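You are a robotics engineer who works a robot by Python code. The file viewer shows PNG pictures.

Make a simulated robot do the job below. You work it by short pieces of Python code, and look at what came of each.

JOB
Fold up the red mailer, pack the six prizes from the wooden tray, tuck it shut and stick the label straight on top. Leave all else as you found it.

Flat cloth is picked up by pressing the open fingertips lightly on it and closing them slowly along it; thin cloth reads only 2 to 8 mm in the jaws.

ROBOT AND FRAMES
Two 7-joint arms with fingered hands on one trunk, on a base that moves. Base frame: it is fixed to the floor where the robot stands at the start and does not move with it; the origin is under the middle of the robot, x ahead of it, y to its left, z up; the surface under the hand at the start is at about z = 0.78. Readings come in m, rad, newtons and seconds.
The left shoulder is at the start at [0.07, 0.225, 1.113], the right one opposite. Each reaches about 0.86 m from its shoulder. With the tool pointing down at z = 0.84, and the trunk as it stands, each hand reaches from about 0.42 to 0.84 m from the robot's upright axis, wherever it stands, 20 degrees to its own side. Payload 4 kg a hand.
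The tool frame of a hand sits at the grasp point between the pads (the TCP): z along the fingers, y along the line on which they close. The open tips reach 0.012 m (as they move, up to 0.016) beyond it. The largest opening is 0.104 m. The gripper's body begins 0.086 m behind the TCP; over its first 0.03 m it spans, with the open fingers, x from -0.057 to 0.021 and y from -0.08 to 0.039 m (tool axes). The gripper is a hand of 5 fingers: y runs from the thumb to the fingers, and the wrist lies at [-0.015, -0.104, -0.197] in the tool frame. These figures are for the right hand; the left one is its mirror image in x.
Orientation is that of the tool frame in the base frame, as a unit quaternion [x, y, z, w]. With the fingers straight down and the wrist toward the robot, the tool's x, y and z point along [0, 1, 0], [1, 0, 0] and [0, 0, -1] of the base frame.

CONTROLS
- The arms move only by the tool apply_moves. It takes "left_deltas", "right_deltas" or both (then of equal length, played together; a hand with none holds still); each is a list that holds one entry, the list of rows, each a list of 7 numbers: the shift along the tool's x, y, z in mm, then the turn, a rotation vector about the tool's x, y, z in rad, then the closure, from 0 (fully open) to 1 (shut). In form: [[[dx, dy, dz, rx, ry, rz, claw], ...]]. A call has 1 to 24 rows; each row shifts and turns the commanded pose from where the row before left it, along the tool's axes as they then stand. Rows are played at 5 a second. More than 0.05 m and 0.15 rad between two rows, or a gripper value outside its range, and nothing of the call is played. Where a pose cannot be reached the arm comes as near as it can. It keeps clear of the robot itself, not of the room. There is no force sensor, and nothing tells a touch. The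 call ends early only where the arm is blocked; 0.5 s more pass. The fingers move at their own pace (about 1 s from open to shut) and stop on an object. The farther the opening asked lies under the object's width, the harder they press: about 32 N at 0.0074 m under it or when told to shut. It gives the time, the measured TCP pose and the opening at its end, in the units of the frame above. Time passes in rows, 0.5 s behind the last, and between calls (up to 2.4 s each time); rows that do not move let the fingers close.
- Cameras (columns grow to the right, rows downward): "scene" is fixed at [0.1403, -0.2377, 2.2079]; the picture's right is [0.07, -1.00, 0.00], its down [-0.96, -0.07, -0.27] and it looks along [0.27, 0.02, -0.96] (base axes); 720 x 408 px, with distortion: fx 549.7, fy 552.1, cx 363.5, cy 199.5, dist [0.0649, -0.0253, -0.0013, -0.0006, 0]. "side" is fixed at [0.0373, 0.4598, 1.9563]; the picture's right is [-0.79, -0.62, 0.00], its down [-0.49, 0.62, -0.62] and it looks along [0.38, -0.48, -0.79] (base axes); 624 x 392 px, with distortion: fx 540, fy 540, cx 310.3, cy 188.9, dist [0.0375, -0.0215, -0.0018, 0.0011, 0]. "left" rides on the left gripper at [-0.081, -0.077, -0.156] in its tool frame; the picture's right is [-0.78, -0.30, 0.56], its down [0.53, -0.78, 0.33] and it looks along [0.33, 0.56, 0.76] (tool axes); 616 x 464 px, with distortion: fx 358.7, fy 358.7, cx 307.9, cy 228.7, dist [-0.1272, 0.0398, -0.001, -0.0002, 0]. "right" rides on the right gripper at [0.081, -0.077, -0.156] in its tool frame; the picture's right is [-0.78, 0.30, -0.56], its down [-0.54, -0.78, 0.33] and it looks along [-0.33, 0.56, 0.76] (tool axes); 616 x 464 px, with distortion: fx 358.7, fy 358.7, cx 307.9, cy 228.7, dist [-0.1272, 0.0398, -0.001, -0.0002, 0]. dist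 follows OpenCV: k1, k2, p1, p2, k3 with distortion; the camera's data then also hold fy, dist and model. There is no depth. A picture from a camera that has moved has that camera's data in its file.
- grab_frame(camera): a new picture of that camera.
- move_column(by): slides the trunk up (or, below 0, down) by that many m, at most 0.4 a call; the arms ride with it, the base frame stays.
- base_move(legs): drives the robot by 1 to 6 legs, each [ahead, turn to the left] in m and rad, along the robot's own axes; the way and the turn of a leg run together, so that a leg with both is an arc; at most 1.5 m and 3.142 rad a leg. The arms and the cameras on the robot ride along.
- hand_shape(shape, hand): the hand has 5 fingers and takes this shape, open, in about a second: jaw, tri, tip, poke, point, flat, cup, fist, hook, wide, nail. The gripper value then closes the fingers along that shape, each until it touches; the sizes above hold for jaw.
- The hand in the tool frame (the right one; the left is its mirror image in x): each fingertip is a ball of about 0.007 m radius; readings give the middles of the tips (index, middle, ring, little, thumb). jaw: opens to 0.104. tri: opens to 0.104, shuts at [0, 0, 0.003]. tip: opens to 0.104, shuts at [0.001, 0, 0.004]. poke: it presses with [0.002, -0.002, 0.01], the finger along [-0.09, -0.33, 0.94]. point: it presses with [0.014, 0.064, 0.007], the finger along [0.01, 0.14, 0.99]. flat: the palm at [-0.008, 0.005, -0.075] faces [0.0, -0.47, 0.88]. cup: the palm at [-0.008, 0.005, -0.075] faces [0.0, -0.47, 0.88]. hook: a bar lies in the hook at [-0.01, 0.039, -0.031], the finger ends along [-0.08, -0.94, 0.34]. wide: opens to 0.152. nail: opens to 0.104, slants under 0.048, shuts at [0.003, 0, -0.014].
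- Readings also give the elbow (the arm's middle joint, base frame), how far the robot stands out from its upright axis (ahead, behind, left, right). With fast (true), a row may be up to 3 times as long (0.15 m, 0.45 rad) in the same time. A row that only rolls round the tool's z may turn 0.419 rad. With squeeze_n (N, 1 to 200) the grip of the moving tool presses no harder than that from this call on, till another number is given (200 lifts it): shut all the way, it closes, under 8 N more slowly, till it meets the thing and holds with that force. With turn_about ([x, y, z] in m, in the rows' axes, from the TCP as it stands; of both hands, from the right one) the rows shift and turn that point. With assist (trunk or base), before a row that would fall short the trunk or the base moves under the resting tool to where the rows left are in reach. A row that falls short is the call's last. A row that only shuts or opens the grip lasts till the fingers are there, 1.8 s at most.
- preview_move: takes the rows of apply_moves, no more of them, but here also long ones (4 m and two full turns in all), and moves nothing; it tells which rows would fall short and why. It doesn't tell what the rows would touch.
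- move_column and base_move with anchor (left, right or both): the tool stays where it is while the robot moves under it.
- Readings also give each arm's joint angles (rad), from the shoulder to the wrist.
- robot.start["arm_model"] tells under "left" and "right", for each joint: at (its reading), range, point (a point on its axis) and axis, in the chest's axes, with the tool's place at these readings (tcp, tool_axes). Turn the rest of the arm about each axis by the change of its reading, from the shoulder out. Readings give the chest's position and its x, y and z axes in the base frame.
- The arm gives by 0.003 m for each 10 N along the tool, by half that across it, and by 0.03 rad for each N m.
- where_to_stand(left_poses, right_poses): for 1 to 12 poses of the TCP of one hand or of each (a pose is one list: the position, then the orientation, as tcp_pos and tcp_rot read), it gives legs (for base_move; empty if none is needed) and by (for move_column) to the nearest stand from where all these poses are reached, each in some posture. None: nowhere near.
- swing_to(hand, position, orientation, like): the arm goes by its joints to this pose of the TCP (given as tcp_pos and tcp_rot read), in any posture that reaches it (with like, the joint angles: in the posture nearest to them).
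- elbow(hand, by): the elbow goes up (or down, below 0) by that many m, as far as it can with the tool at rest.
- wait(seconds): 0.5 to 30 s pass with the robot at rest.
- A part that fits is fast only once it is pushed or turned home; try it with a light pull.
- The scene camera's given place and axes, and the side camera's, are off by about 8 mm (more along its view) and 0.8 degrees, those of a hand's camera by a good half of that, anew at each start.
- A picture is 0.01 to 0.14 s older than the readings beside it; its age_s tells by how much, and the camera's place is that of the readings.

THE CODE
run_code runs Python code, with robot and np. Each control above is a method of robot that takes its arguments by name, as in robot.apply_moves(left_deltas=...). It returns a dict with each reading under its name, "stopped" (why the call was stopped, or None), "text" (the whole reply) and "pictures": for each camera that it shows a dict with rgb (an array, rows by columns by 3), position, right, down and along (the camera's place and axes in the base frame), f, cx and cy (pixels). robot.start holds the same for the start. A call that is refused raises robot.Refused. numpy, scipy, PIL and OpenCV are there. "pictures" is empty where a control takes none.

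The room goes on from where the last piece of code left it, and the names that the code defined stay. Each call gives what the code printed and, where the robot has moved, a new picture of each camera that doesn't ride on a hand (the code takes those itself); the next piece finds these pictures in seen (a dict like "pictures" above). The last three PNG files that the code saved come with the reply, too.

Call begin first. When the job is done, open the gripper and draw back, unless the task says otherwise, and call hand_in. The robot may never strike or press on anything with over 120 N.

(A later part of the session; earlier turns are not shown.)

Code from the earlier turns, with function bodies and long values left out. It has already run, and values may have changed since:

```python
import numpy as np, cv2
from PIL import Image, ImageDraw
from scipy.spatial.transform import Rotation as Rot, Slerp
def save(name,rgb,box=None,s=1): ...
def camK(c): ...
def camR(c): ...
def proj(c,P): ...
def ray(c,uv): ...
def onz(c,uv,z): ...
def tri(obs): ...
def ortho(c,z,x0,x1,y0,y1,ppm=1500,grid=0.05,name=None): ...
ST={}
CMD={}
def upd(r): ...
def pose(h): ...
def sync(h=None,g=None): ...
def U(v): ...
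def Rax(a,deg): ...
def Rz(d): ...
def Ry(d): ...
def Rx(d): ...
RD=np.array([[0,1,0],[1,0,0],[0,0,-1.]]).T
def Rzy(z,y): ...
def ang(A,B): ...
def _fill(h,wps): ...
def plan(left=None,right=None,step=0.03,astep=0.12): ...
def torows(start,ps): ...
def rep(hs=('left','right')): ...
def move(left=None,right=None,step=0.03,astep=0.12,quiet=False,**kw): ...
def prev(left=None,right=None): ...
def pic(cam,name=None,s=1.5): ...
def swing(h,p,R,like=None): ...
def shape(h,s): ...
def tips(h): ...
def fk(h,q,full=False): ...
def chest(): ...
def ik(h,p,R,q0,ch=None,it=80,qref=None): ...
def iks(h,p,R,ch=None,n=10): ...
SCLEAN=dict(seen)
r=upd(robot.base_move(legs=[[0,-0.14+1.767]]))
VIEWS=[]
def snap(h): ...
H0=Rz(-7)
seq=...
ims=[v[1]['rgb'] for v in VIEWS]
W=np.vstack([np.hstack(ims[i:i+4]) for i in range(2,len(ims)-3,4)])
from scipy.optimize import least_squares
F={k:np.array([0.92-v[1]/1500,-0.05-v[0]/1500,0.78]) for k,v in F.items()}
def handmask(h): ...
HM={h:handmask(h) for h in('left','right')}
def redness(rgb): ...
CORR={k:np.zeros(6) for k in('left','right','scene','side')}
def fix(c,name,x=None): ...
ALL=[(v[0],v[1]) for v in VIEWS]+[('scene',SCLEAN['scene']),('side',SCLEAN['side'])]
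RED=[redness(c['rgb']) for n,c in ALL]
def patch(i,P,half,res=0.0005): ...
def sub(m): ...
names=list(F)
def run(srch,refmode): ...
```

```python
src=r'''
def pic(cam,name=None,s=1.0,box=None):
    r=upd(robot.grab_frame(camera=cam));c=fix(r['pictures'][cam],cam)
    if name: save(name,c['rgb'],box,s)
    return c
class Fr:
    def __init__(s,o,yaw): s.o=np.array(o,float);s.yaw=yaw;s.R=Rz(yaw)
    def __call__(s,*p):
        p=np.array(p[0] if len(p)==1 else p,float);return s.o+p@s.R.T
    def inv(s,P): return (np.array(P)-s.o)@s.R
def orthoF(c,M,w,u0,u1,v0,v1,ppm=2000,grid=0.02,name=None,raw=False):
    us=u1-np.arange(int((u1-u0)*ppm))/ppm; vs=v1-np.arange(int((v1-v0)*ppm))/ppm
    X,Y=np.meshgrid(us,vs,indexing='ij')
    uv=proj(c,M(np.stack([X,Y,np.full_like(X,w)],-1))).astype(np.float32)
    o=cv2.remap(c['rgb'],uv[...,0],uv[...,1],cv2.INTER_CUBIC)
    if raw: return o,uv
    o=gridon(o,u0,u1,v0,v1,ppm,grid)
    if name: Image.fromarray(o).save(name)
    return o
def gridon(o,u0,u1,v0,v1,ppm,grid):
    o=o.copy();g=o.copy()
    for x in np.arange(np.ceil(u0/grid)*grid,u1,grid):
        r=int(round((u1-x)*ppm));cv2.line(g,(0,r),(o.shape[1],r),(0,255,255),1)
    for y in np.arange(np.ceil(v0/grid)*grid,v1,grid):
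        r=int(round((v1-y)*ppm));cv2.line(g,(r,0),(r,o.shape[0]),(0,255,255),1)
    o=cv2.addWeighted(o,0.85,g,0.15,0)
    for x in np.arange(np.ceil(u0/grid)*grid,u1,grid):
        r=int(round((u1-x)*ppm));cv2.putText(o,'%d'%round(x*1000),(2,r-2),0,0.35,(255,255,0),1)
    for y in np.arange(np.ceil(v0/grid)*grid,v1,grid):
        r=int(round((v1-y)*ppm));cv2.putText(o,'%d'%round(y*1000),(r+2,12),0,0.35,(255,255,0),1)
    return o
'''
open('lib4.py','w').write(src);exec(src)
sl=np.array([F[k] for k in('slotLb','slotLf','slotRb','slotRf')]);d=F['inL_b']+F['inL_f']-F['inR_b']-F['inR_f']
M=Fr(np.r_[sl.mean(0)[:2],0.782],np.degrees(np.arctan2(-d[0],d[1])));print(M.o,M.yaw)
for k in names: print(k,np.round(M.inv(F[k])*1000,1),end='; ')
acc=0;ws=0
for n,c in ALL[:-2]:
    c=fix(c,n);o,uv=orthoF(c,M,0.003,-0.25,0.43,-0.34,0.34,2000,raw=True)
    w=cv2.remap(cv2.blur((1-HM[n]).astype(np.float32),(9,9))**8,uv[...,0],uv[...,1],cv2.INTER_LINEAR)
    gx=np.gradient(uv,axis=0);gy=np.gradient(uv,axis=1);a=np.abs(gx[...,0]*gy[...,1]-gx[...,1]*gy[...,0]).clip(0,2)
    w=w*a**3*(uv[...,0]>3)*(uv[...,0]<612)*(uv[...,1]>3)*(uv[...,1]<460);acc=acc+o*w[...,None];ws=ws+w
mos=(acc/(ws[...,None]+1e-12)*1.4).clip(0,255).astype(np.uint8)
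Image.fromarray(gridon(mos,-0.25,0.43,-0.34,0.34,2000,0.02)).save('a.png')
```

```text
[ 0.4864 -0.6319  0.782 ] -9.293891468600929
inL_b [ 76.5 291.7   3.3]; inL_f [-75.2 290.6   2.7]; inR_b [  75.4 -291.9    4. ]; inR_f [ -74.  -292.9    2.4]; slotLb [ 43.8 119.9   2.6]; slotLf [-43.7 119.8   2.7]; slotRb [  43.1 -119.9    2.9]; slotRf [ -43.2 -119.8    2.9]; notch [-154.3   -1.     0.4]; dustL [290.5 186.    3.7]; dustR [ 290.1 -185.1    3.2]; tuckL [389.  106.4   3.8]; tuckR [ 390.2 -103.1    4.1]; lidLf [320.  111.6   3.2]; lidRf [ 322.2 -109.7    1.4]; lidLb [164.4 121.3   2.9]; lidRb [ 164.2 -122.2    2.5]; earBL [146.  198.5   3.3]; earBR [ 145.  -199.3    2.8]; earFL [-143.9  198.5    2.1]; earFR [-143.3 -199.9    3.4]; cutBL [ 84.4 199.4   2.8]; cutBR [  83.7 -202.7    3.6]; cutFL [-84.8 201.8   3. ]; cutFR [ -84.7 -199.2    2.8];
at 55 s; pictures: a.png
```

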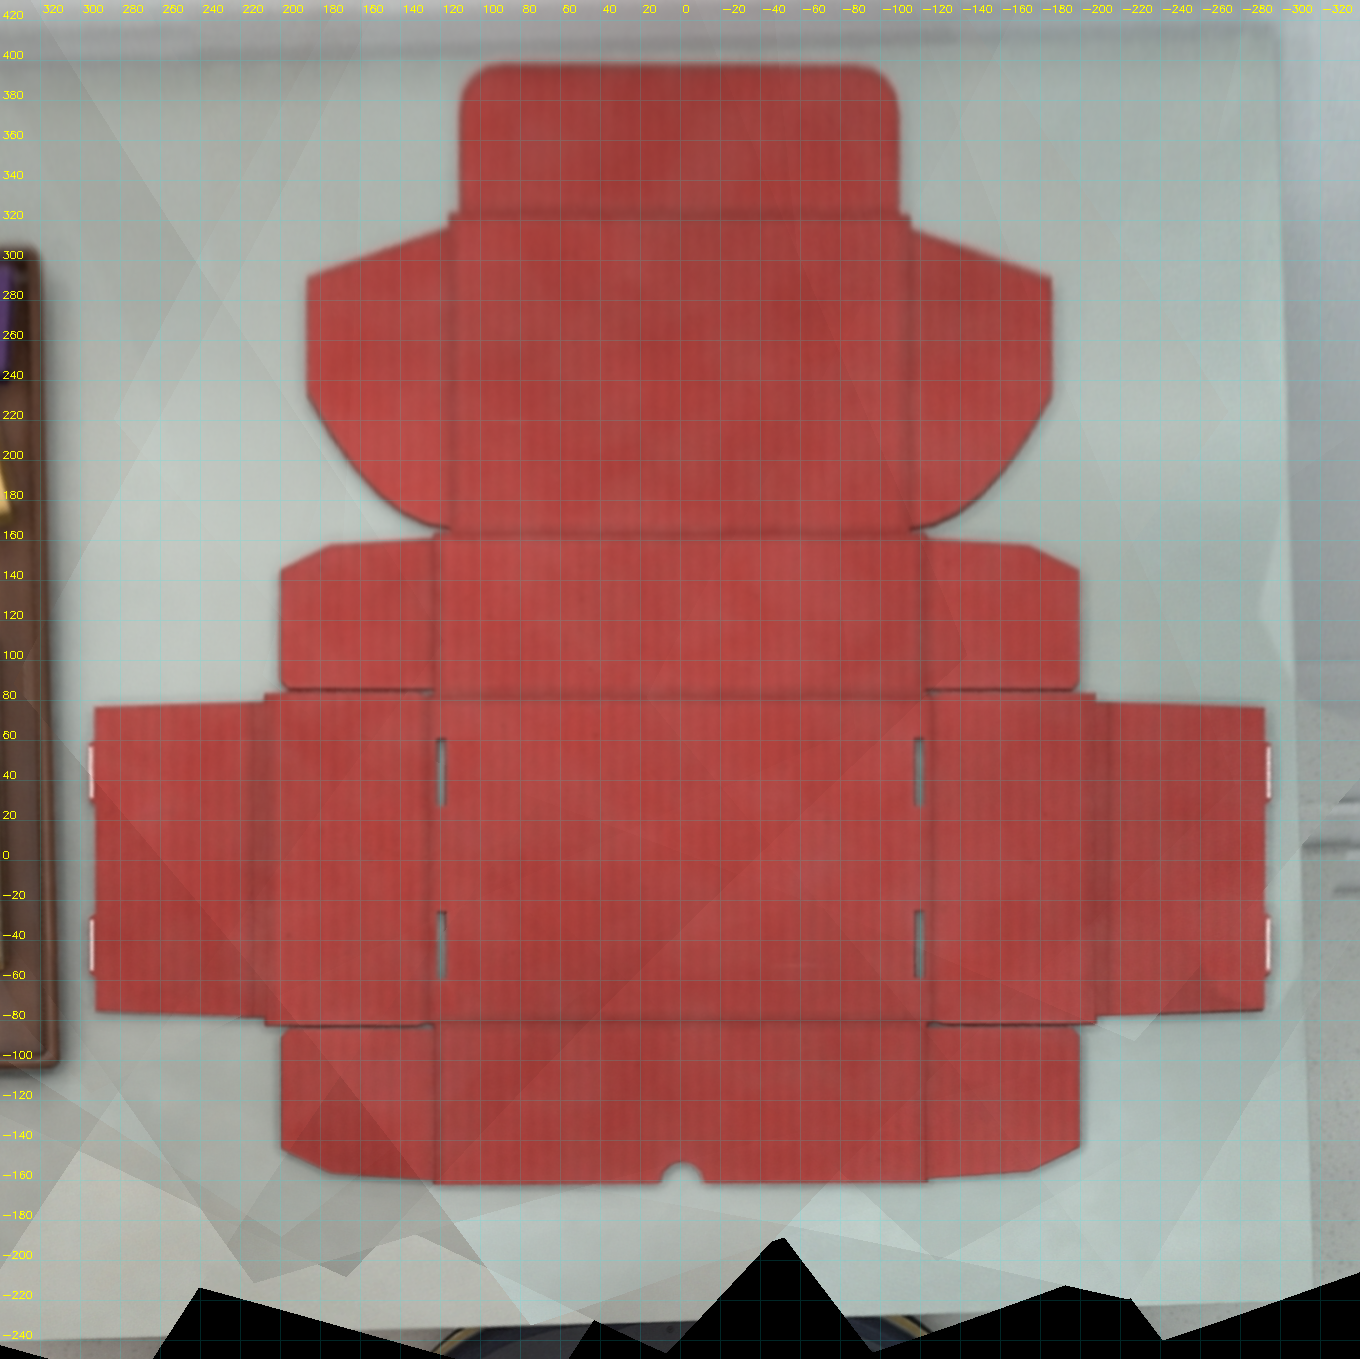

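```python
HM0=M.R@RD
move(left=[(M(-0.03,0.13,0.17),M.R@Rz(-40)@Ry(-30)@RD)],right=[(M(0.0,-0.07,0.22),HM0)])
shape('right','nail')
ims=[]
for g in(0,0.4,0.55,0.7,0.85,1.0):
    move(right=[(None,None,g)]*4,quiet=True)
    print(g,ST['right_finger_gap'],ST['right_fingertips'])
    if g in(0,0.55,1.0):
        c=pic('left');uv=proj(c,CMD['right'][0]);print(uv)
        ims.append(np.vstack([c['rgb'][:300],pic('right')['rgb'][130:]]))
save('a.png',np.hstack(ims))
```

```text
left p [ 0.4772 -0.4994  0.9533] err mm [-0.6 -0.7  1.3] rot err [-0.1 -0.2  0. ] gap 0.1036 q [0.894, 0.981, -1.405, 1.998, 0.122, -0.342, 1.026] t 57.9
right p [ 0.4753 -0.7019  1.004 ] err mm [ 0.2 -1.   2. ] rot err [-0.1  0.2  0.1] gap 0.1037 q [1.047, 0.586, -1.154, 1.948, 0.59, -1.593, 1.182] t 57.9
right nail [[0.0005, 0.0581, 0.0018], [-0.0086, -0.0031, -0.0442], [-0.0255, -0.0088, -0.0507], [-0.0373, -0.0089, -0.0563], [0.0003, -0.0589, 0.0027]] 0.0981
0 0.0981 [[0.0005, 0.0581, 0.0018], [-0.0093, -0.0041, -0.0472], [-0.0251, -0.0072, -0.0548], [-0.0366, -0.0079, -0.0606], [-0.0007, -0.0599, 0.002]]
[412.8271  24.9949]
0.4 0.0624 [[0.0011, 0.0379, -0.0029], [-0.0093, -0.0041, -0.0472], [-0.0251, -0.0072, -0.0548], [-0.0372, -0.0083, -0.0618], [0.0003, -0.0392, -0.0034]]
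0.55 0.046 [[0.001, 0.0297, -0.013], [-0.0093, -0.0041, -0.0472], [-0.0251, -0.0072, -0.0548], [-0.0372, -0.0076, -0.0612], [0.0008, -0.0305, -0.0142]]
[412.8271  24.9949]
0.7 0.0312 [[0.0009, 0.0232, -0.0138], [-0.0093, -0.0041, -0.0472], [-0.0251, -0.0072, -0.0548], [-0.0361, -0.0084, -0.0615], [0.0024, -0.0224, -0.0147]]
0.85 0.0154 [[0.0029, 0.0152, -0.0145], [-0.0093, -0.0041, -0.0472], [-0.0251, -0.0072, -0.0548], [-0.0367, -0.009, -0.0616], [0.003, -0.0158, -0.0149]]
1.0 0.0 [[0.0037, 0.0032, -0.0146], [-0.0084, -0.0039, -0.0493], [-0.0243, -0.0071, -0.0587], [-0.0359, -0.0076, -0.065], [0.0033, -0.0063, -0.0144]]
[412.8323  24.9843]
at 69 s; pictures: scene, side, a.png
```

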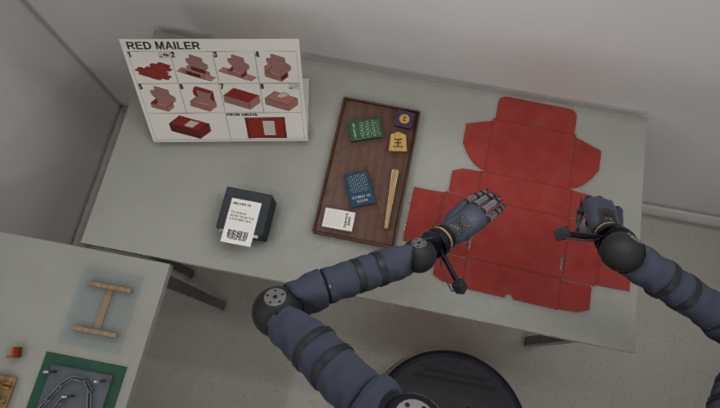

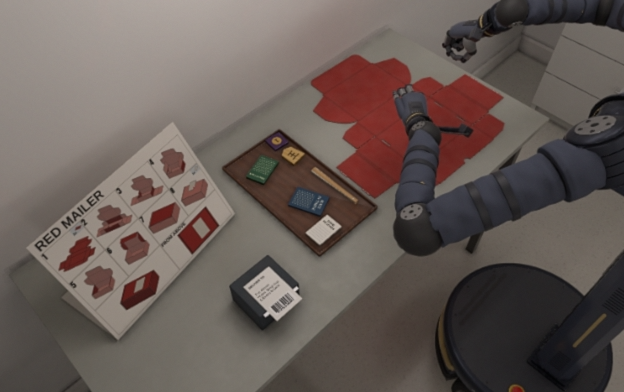

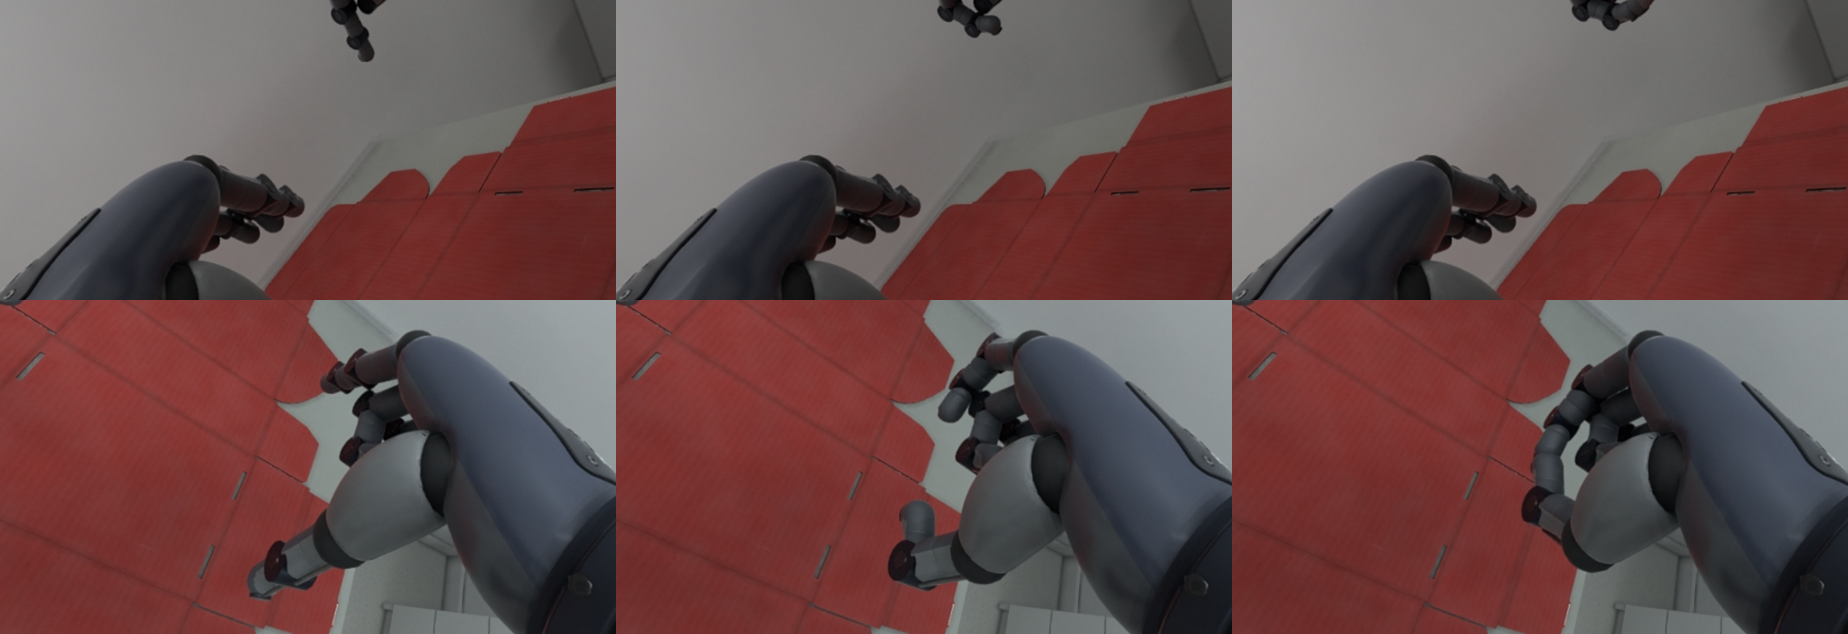

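```python
c=pic('left');d=ray(c,(470,120));print(c['position'],d)
P=c['position']+d*0.19;print(M.inv(P),M.inv(CMD['left'][0]))
yaw=np.degrees(np.arctan2(d[1],d[0]))+90;print(yaw)
move(right=[(P,Rz(yaw)@RD,0.0)]*3)
ims=[]
for g in(0,0.4,0.6,1.0):
    move(right=[(None,None,g)]*5,quiet=True)
    c=pic('left');im=c['rgb'].copy()
    for q in proj(c,tips('right')[[0,4]]): cv2.circle(im,tuple(int(round(a)) for a in q),1,(0,255,0),-1)
    ims.append(np.clip(im[0:232,310:616]*1.6,0,255).astype(np.uint8))
save('a.png',np.vstack([np.hstack(ims[:2]),np.hstack(ims[2:])]),None,2.5)
```

```text
[ 0.3269 -0.4436  1.0479] [ 0.4557 -0.7882 -0.4137]
[-0.0781  0.0262  0.1873] [-0.03  0.13  0.17]
30.032356629547195
right p [ 0.4132 -0.5946  0.9702] err mm [-0.3 -1.3  0.9] rot err [-0.1  0.2 -0.2] gap 0.0974 q [1.018, 0.529, -1.278, 2.028, 0.702, -1.29, 0.768] t 73.1
at 81 s; pictures: scene, side, a.png
```

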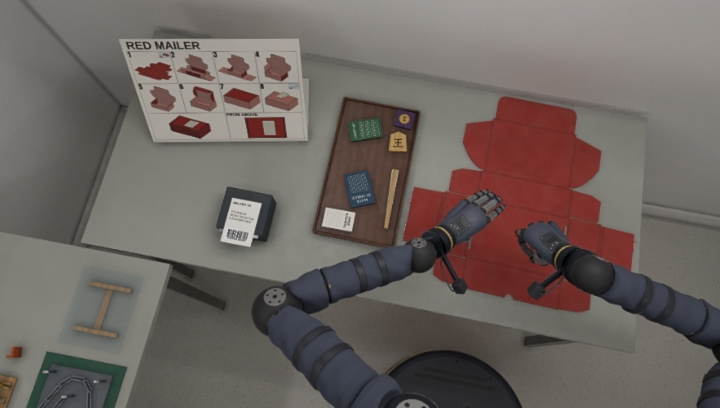

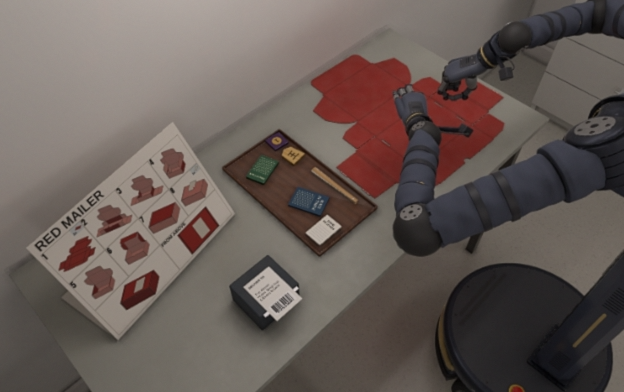

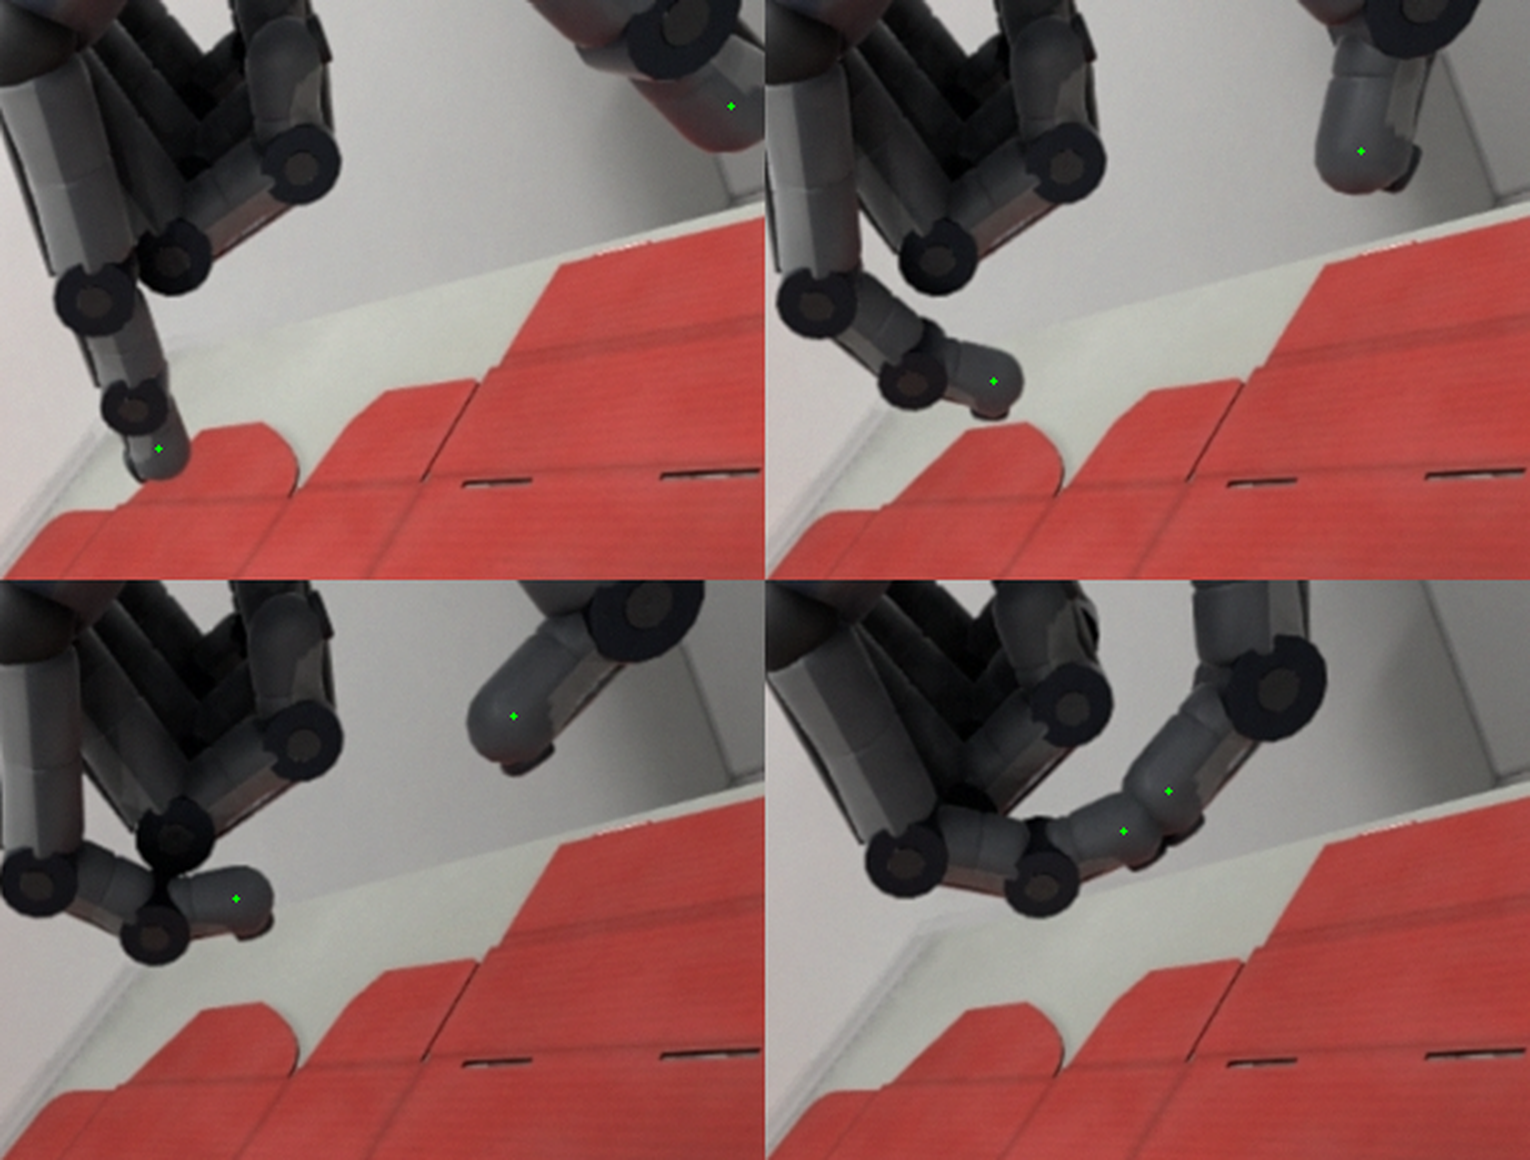

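```python
src=r'''
def mt(h,M_=None):
    return np.round((M_ or M).inv(tips(h))*1000,1)
def mp(h): return np.round(M.inv(pose(h)[0])*1000,1)
def mm(*a): return M(np.array(a[0] if len(a)==1 else a,float)/1000)
def hold(n=2,hs=('left',),**kw):
    return move(**{h:[(None,None,None)]*n for h in hs},quiet=True,**kw)
def O(yaw=0,pitch=0,roll=0):
    # pitch>0: fingers swing forward/up ; roll>0: about the hand's forward axis
    return M.R@Rz(yaw)@Ry(-pitch)@Rx(roll)@RD
def ok(left=None,right=None):
    t=prev(left,right)
    good='every row is in reach' in t
    if not good: print(t)
    return good
def go(left=None,right=None,**kw):
    if not ok(left,right): return False
    return move(left,right,**kw)
'''
open('lib5.py','w').write(src);exec(src)
go(right=[(mm(-130,-110,150),O(15),0.5)])
go(left=[(mm(-10,70,100),O(-55),0.5),(mm(-10,70,30),None,None)])
for w in(24,22,20,19,18,17,16,15,14,13):
    move(left=[(mm(-10,70,w),None,None)]*2,quiet=True)
    print(w,mp('left'),mt('left')[:,2],ST['left_fingertips'][1],ST['left_fingertips'][4])
pic('left','l.png')
```

```text
right p [ 0.3377 -0.7215  0.9342] err mm [-2.6 -2.1  2.2] rot err [ 0.3 -0.1 -0.1] gap 0.0521 q [0.785, 0.913, -1.267, 2.354, 0.415, -1.372, 1.173] t 84.8
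left p [ 0.4853 -0.5608  0.814 ] err mm [-2.5  0.4  2. ] rot err [-0.1 -0.1 -0.1] gap 0.051 q [1.396, 0.417, -2.155, 1.443, 1.23, -0.271, 0.311] t 86.9
24 [-12.1  71.3  24.7] [20.9 20.8 24.2 36.9 22. ] [0.0118, 0.033, 0.0039] [-0.0001, -0.0342, 0.0027]
22 [-10.8  69.9  22.7] [18.9 18.8 22.2 34.9 20. ] [0.0118, 0.033, 0.0039] [-0.0001, -0.0342, 0.0027]
20 [-11.4  70.7  20.9] [17.1 17.  20.4 33.1 18.2] [0.0118, 0.033, 0.0039] [-0.0001, -0.0342, 0.0027]
19 [-10.1  70.5  20.9] [17.1 17.  20.4 33.1 18.2] [0.0118, 0.033, 0.0039] [-0.0001, -0.0342, 0.0027]
18 [-9.4 69.3 19.4] [15.6 15.5 18.9 31.6 16.7] [0.0118, 0.033, 0.0039] [-0.0001, -0.0342, 0.0027]
17 [-8.5 69.3 17.8] [14.  13.9 17.3 30.  15.1] [0.0118, 0.033, 0.0039] [-0.0001, -0.0342, 0.0027]
16 [-9.9 70.8 16.7] [12.9 12.8 16.2 28.9 14. ] [0.0118, 0.033, 0.0039] [-0.0001, -0.0342, 0.0027]
15 [-10.1  69.6  15.8] [12.  11.9 15.3 28.  13.1] [0.0118, 0.033, 0.0039] [-0.0001, -0.0342, 0.0027]
14 [-8.7 69.8 15.2] [11.4 11.3 14.7 27.4 12.5] [0.0118, 0.033, 0.0039] [-0.0001, -0.0342, 0.0027]
13 [-10.   70.5  13.1] [ 9.3  9.2 12.6 25.3 10.4] [0.0118, 0.033, 0.0039] [-0.0001, -0.0342, 0.0027]
at 93 s; pictures: scene, side, l.png
```

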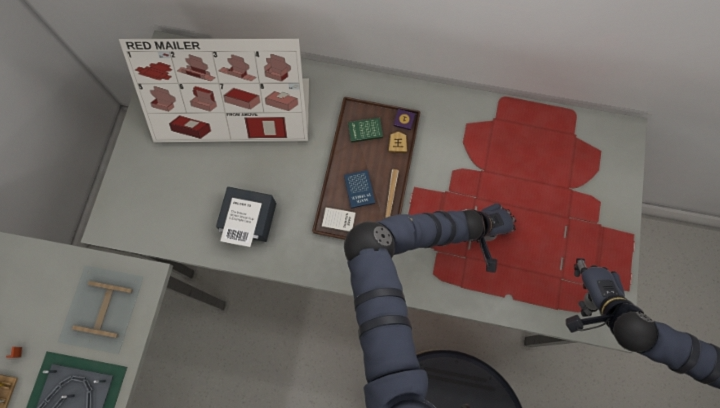

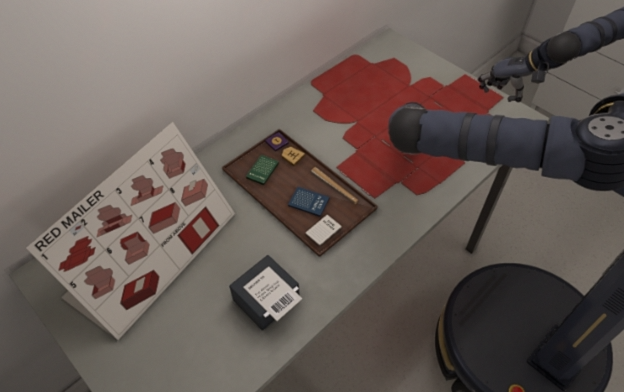

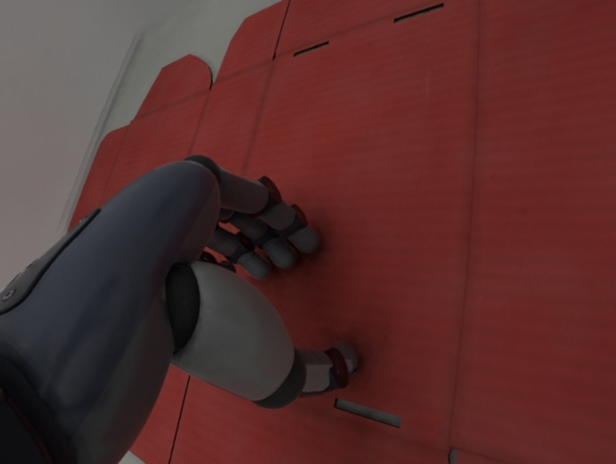

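```python
for w in(12,11,10,9,8,7,6):
    move(left=[(mm(-10,70,w),None,None)]*2,quiet=True)
    print(w,mp('left'),mt('left')[:,2],ST['left_fingertips'][1],ST['left_fingertips'][4])
    if mp('left')[2]-w>3.0: break
```

```text
12 [-9.9 70.4 12.6] [ 8.8  8.7 12.1 24.8  9.9] [0.0118, 0.033, 0.0039] [-0.0001, -0.0342, 0.0027]
11 [-10.8  69.1  13. ] [10.2  9.1 12.5 25.2 10.3] [0.0118, 0.033, 0.0039] [-0.0001, -0.0342, 0.0027]
10 [-10.8  69.2  13. ] [ 8.6  9.2 12.6 25.3 10.2] [0.0118, 0.033, 0.0039] [-0.0001, -0.0342, 0.0027]
9 [-10.5  68.8  12.9] [ 8.5  9.1 12.5 25.2 10.1] [0.0118, 0.033, 0.0039] [-0.0001, -0.0342, 0.0027]
at 96 s; pictures: scene, side
```

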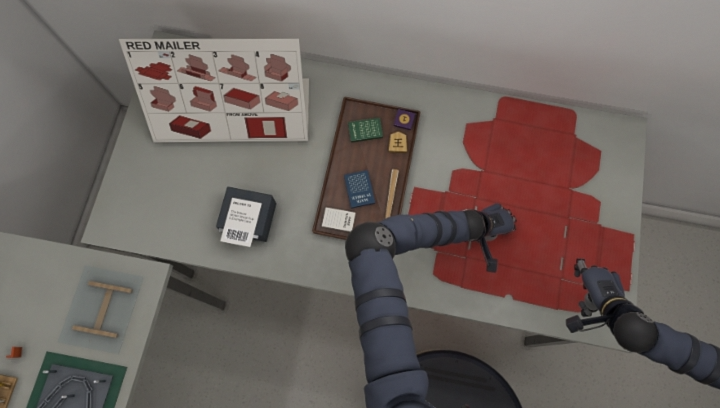

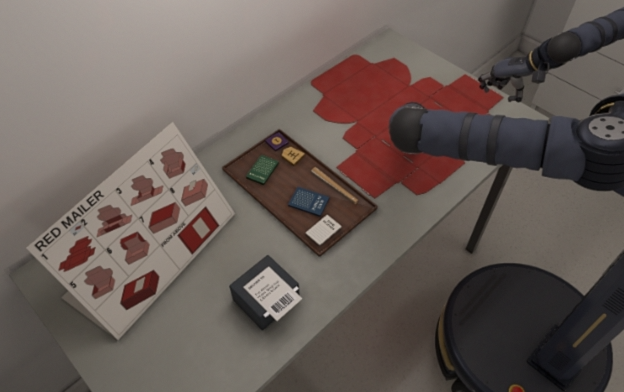

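```python
src=r'''
def at(h,P,R,i=4,loc=None):
    loc=np.array(ST[h+'_fingertips'][i]) if loc is None else np.array(loc)
    return np.array(P)-R@loc
def probe(h,P,R,loc,ws,thr=1.8,i=4,show=True):
    # lower point loc over P (mm, mailer frame) through heights ws until the hand lags
    for w in ws:
        move(**{h:[(at(h,mm(P[0],P[1],w),R,loc=loc),R,None)]*2},quiet=True)
        p,Q=pose(h);a=M.inv(p+Q@np.array(ST[h+'_fingertips'][i]))*1000
        if show: print(w,np.round(a,1),end=' | ')
        if a[2]-w>thr: print('contact');return w,a[2]
    print('no contact');return w,a[2]
def crop(c,P,half=70,s=3,gain=1.5):
    uv=proj(c,P);x,y=int(uv[0]),int(uv[1])
    im=Image.fromarray(np.clip(c['rgb']*float(gain),0,255).astype(np.uint8)).crop((x-half,y-half,x+half,y+half))
    return np.array(im.resize((int(2*half*s),int(2*half*s)),Image.LANCZOS))
'''
open('lib6.py','w').write(src);exec(src)
move(right=[(None,None,0.42)]*5,quiet=True)
TH=np.array(ST['right_fingertips'][4]);print(TH)
RN=O(0,18)
go(right=[(at('right',mm(-178,-50,60),RN),RN),(at('right',mm(-178,-50,18),RN),RN)])
probe('right',(-178,-50),RN,TH,[15,13,12,11,10,9,8,7,6,5])
c=pic('right');save('a.png',np.hstack([c['rgb'][44:],crop(c,tips('right')[4])]))
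```

```text
[ 0.     -0.0372 -0.0064]
right p [ 0.3374 -0.6592  0.8068] err mm [-2.1 -0.7  1.4] rot err [0.1 0.1 0. ] gap 0.0599 q [0.461, 0.576, -1.499, 2.007, -0.461, -1.457, 1.606] t 99.6
15 [-179.3  -51.4   17.1] | contact
at 100 s; pictures: scene, side, a.png
```

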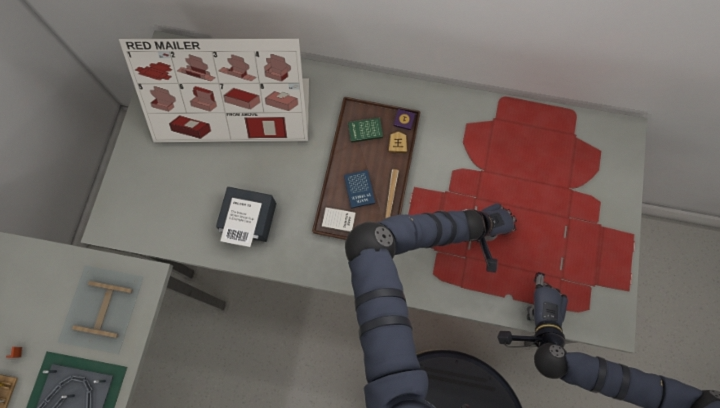

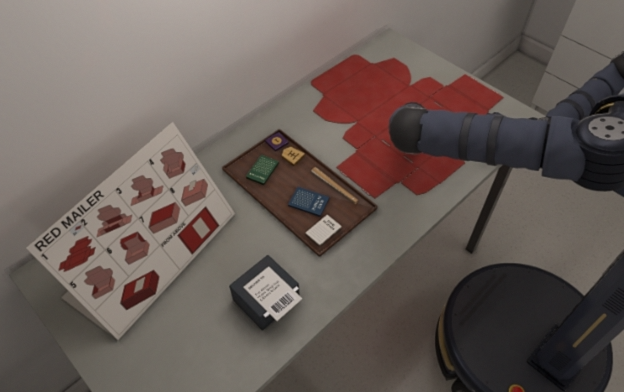

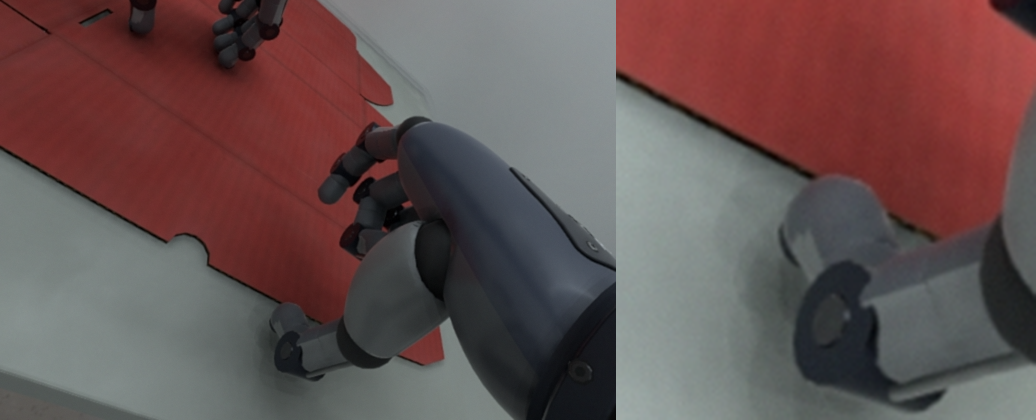

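```python
probe('right',(-178,-50),RN,TH,[14,13,12,11,10,9,8,7,6,5],thr=2.6)
print(ST['right_fingertips'][4]);rep(['right'])
c=pic('right');save('a.png',np.hstack([c['rgb'][44:],crop(c,tips('right')[4])]))
```

```text
14 [-177.8  -51.2   15.1] | 13 [-178.6  -50.2   13.7] | 12 [-178.6  -50.7   14.6] | contact
[0.0, -0.0372, -0.0064]
right p [ 0.3388 -0.6591  0.802 ] err mm [-0.7 -0.6  2.6] rot err [ 0.   0.  -0.1] gap 0.0599 q [0.454, 0.571, -1.499, 1.986, -0.469, -1.443, 1.614] t 102.5
at 103 s; pictures: scene, side, a.png
```

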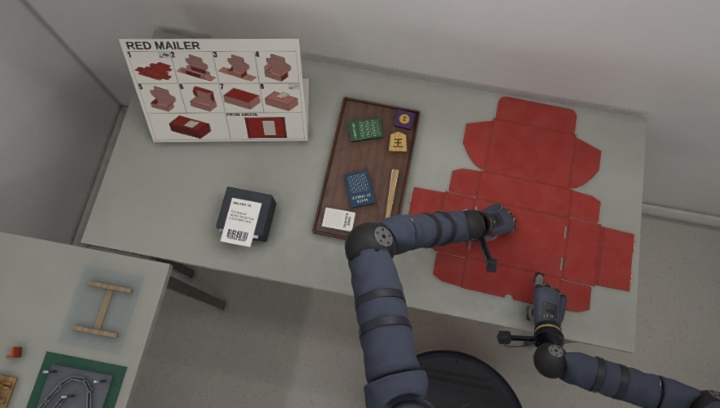

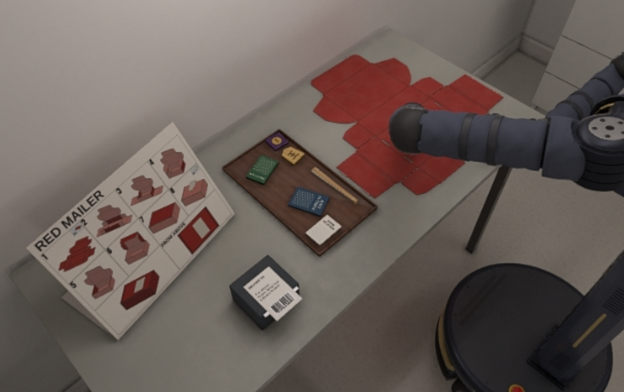

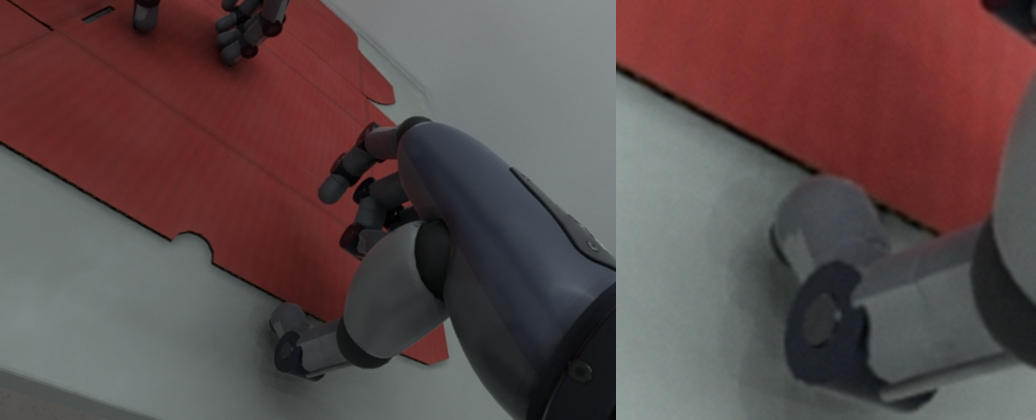

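```python
probe('right',(-178,-50),RN,TH,[11,10,9,8,7,6],thr=3.6)
print(ST['right_fingertips'][4]);rep(['right'])
c=pic('right');save('a.png',np.hstack([c['rgb'][44:],crop(c,tips('right')[4])]))
```

```text
11 [-177.   -51.1   11.8] | 10 [-179.7  -50.8   11.4] | 9 [-179.4  -50.3   10.6] | 8 [-179.4  -51.     8.9] | 7 [-179.5  -51.     9. ] | 6 [-178.7  -50.7    8.3] | no contact
[0.0, -0.0372, -0.0064]
right p [ 0.3387 -0.6591  0.7956] err mm [-0.8 -0.6  2.2] rot err [0.1 0.1 0. ] gap 0.0599 q [0.447, 0.567, -1.501, 1.969, -0.476, -1.429, 1.623] t 106.5
at 107 s; pictures: scene, side, a.png
```

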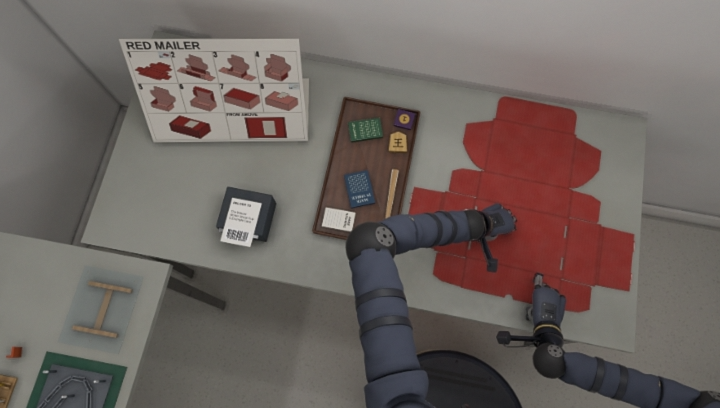

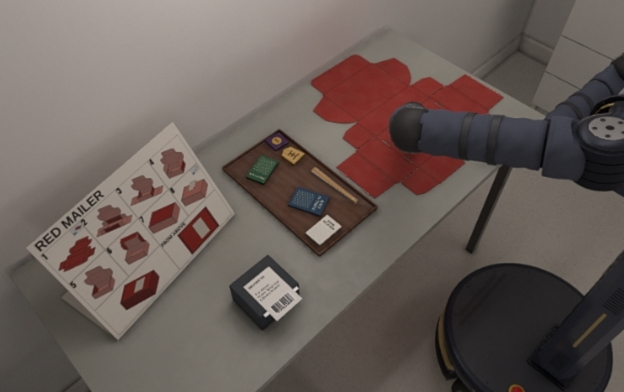

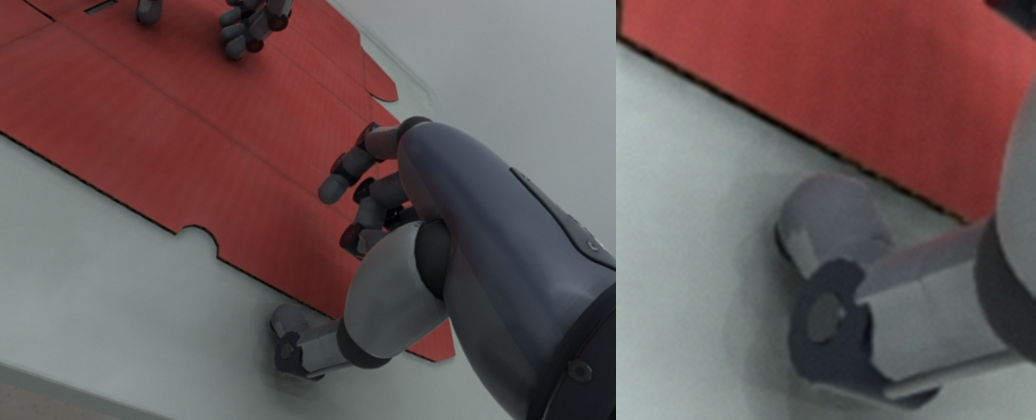

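```python
probe('right',(-178,-50),RN,TH,[5,4],thr=3.6)
ims=[]
for u in(-170,-167,-165,-163,-161,-159):
    move(right=[(at('right',mm(u,-50,5),RN,loc=TH),RN)]*2,step=0.004,quiet=True)
    print(u,mt('right')[4],ST['right_fingertips'][4])
    c=pic('right');ims.append(crop(c,tips('right')[4]+M.R@[0.005,0.015,0],80,2.5))
save('a.png',np.vstack([np.hstack(ims[:3]),np.hstack(ims[3:])]))
```

```text
5 [-178.2  -50.6    8.2] | 4 [-178.6  -50.3    7.9] | contact
-170 [-172.8  -51.1    7.3] [-0.0012, -0.0377, -0.0055]
-167 [-169.6  -49.7    6.8] [-0.0003, -0.0377, -0.0057]
-165 [-168.9  -48.     7.2] [0.001, -0.039, -0.006]
-163 [-165.8  -49.8    8.4] [-0.0001, -0.0375, -0.0066]
-161 [-165.1  -49.7    7.4] [-0.0002, -0.0382, -0.0061]
-159 [-163.3  -49.5    7.5] [-0.001, -0.0385, -0.0056]
at 112 s; pictures: scene, side, a.png
```

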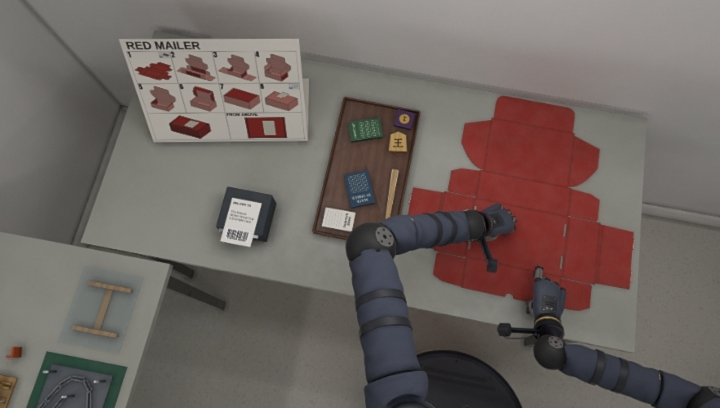

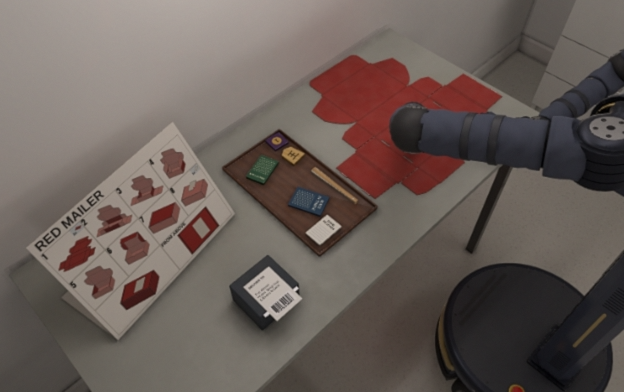

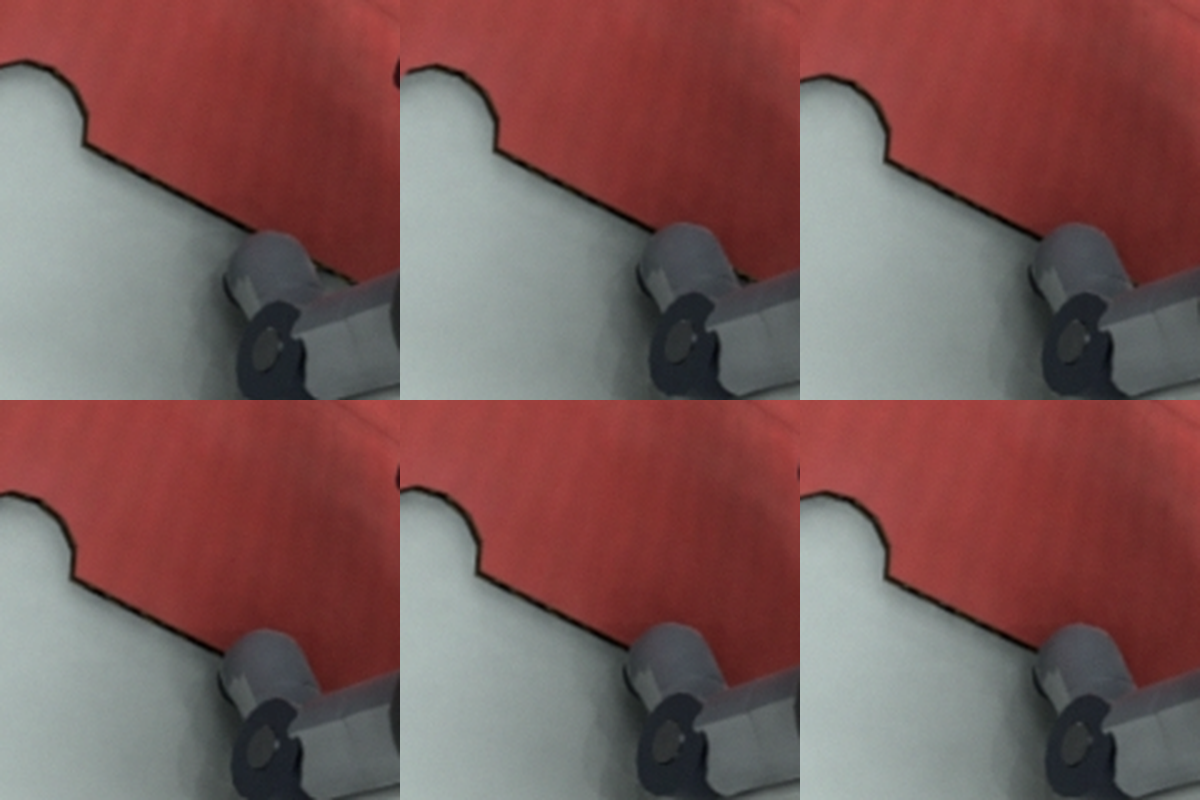

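```python
ims=[]
for u,w in((-159,8),(-159,11),(-159,15),(-158,20),(-156,26),(-153,32)):
    move(right=[(at('right',mm(u,-50,w),RN,loc=TH),RN)]*2,step=0.003,quiet=True)
    print(u,mt('right')[4],ST['right_fingertips'][4])
    c=pic('right');ims.append(crop(c,tips('right')[4]+M.R@[0.005,0.015,0],80,2.5))
save('a.png',np.vstack([np.hstack(ims[:3]),np.hstack(ims[3:])]))
```

```text
-159 [-162.7  -50.5    9.6] [0.0001, -0.0389, -0.0063]
-159 [-160.4  -48.4    9.6] [0.0002, -0.0387, -0.0051]
-159 [-159.5  -50.6   13.6] [-0.0001, -0.0369, -0.0061]
-158 [-160.1  -50.3   21. ] [0.0004, -0.038, -0.006]
-156 [-157.4  -49.8   25.9] [0.0004, -0.038, -0.006]
-153 [-153.5  -50.3   32.3] [0.0004, -0.038, -0.006]
at 117 s; pictures: scene, side, a.png
```

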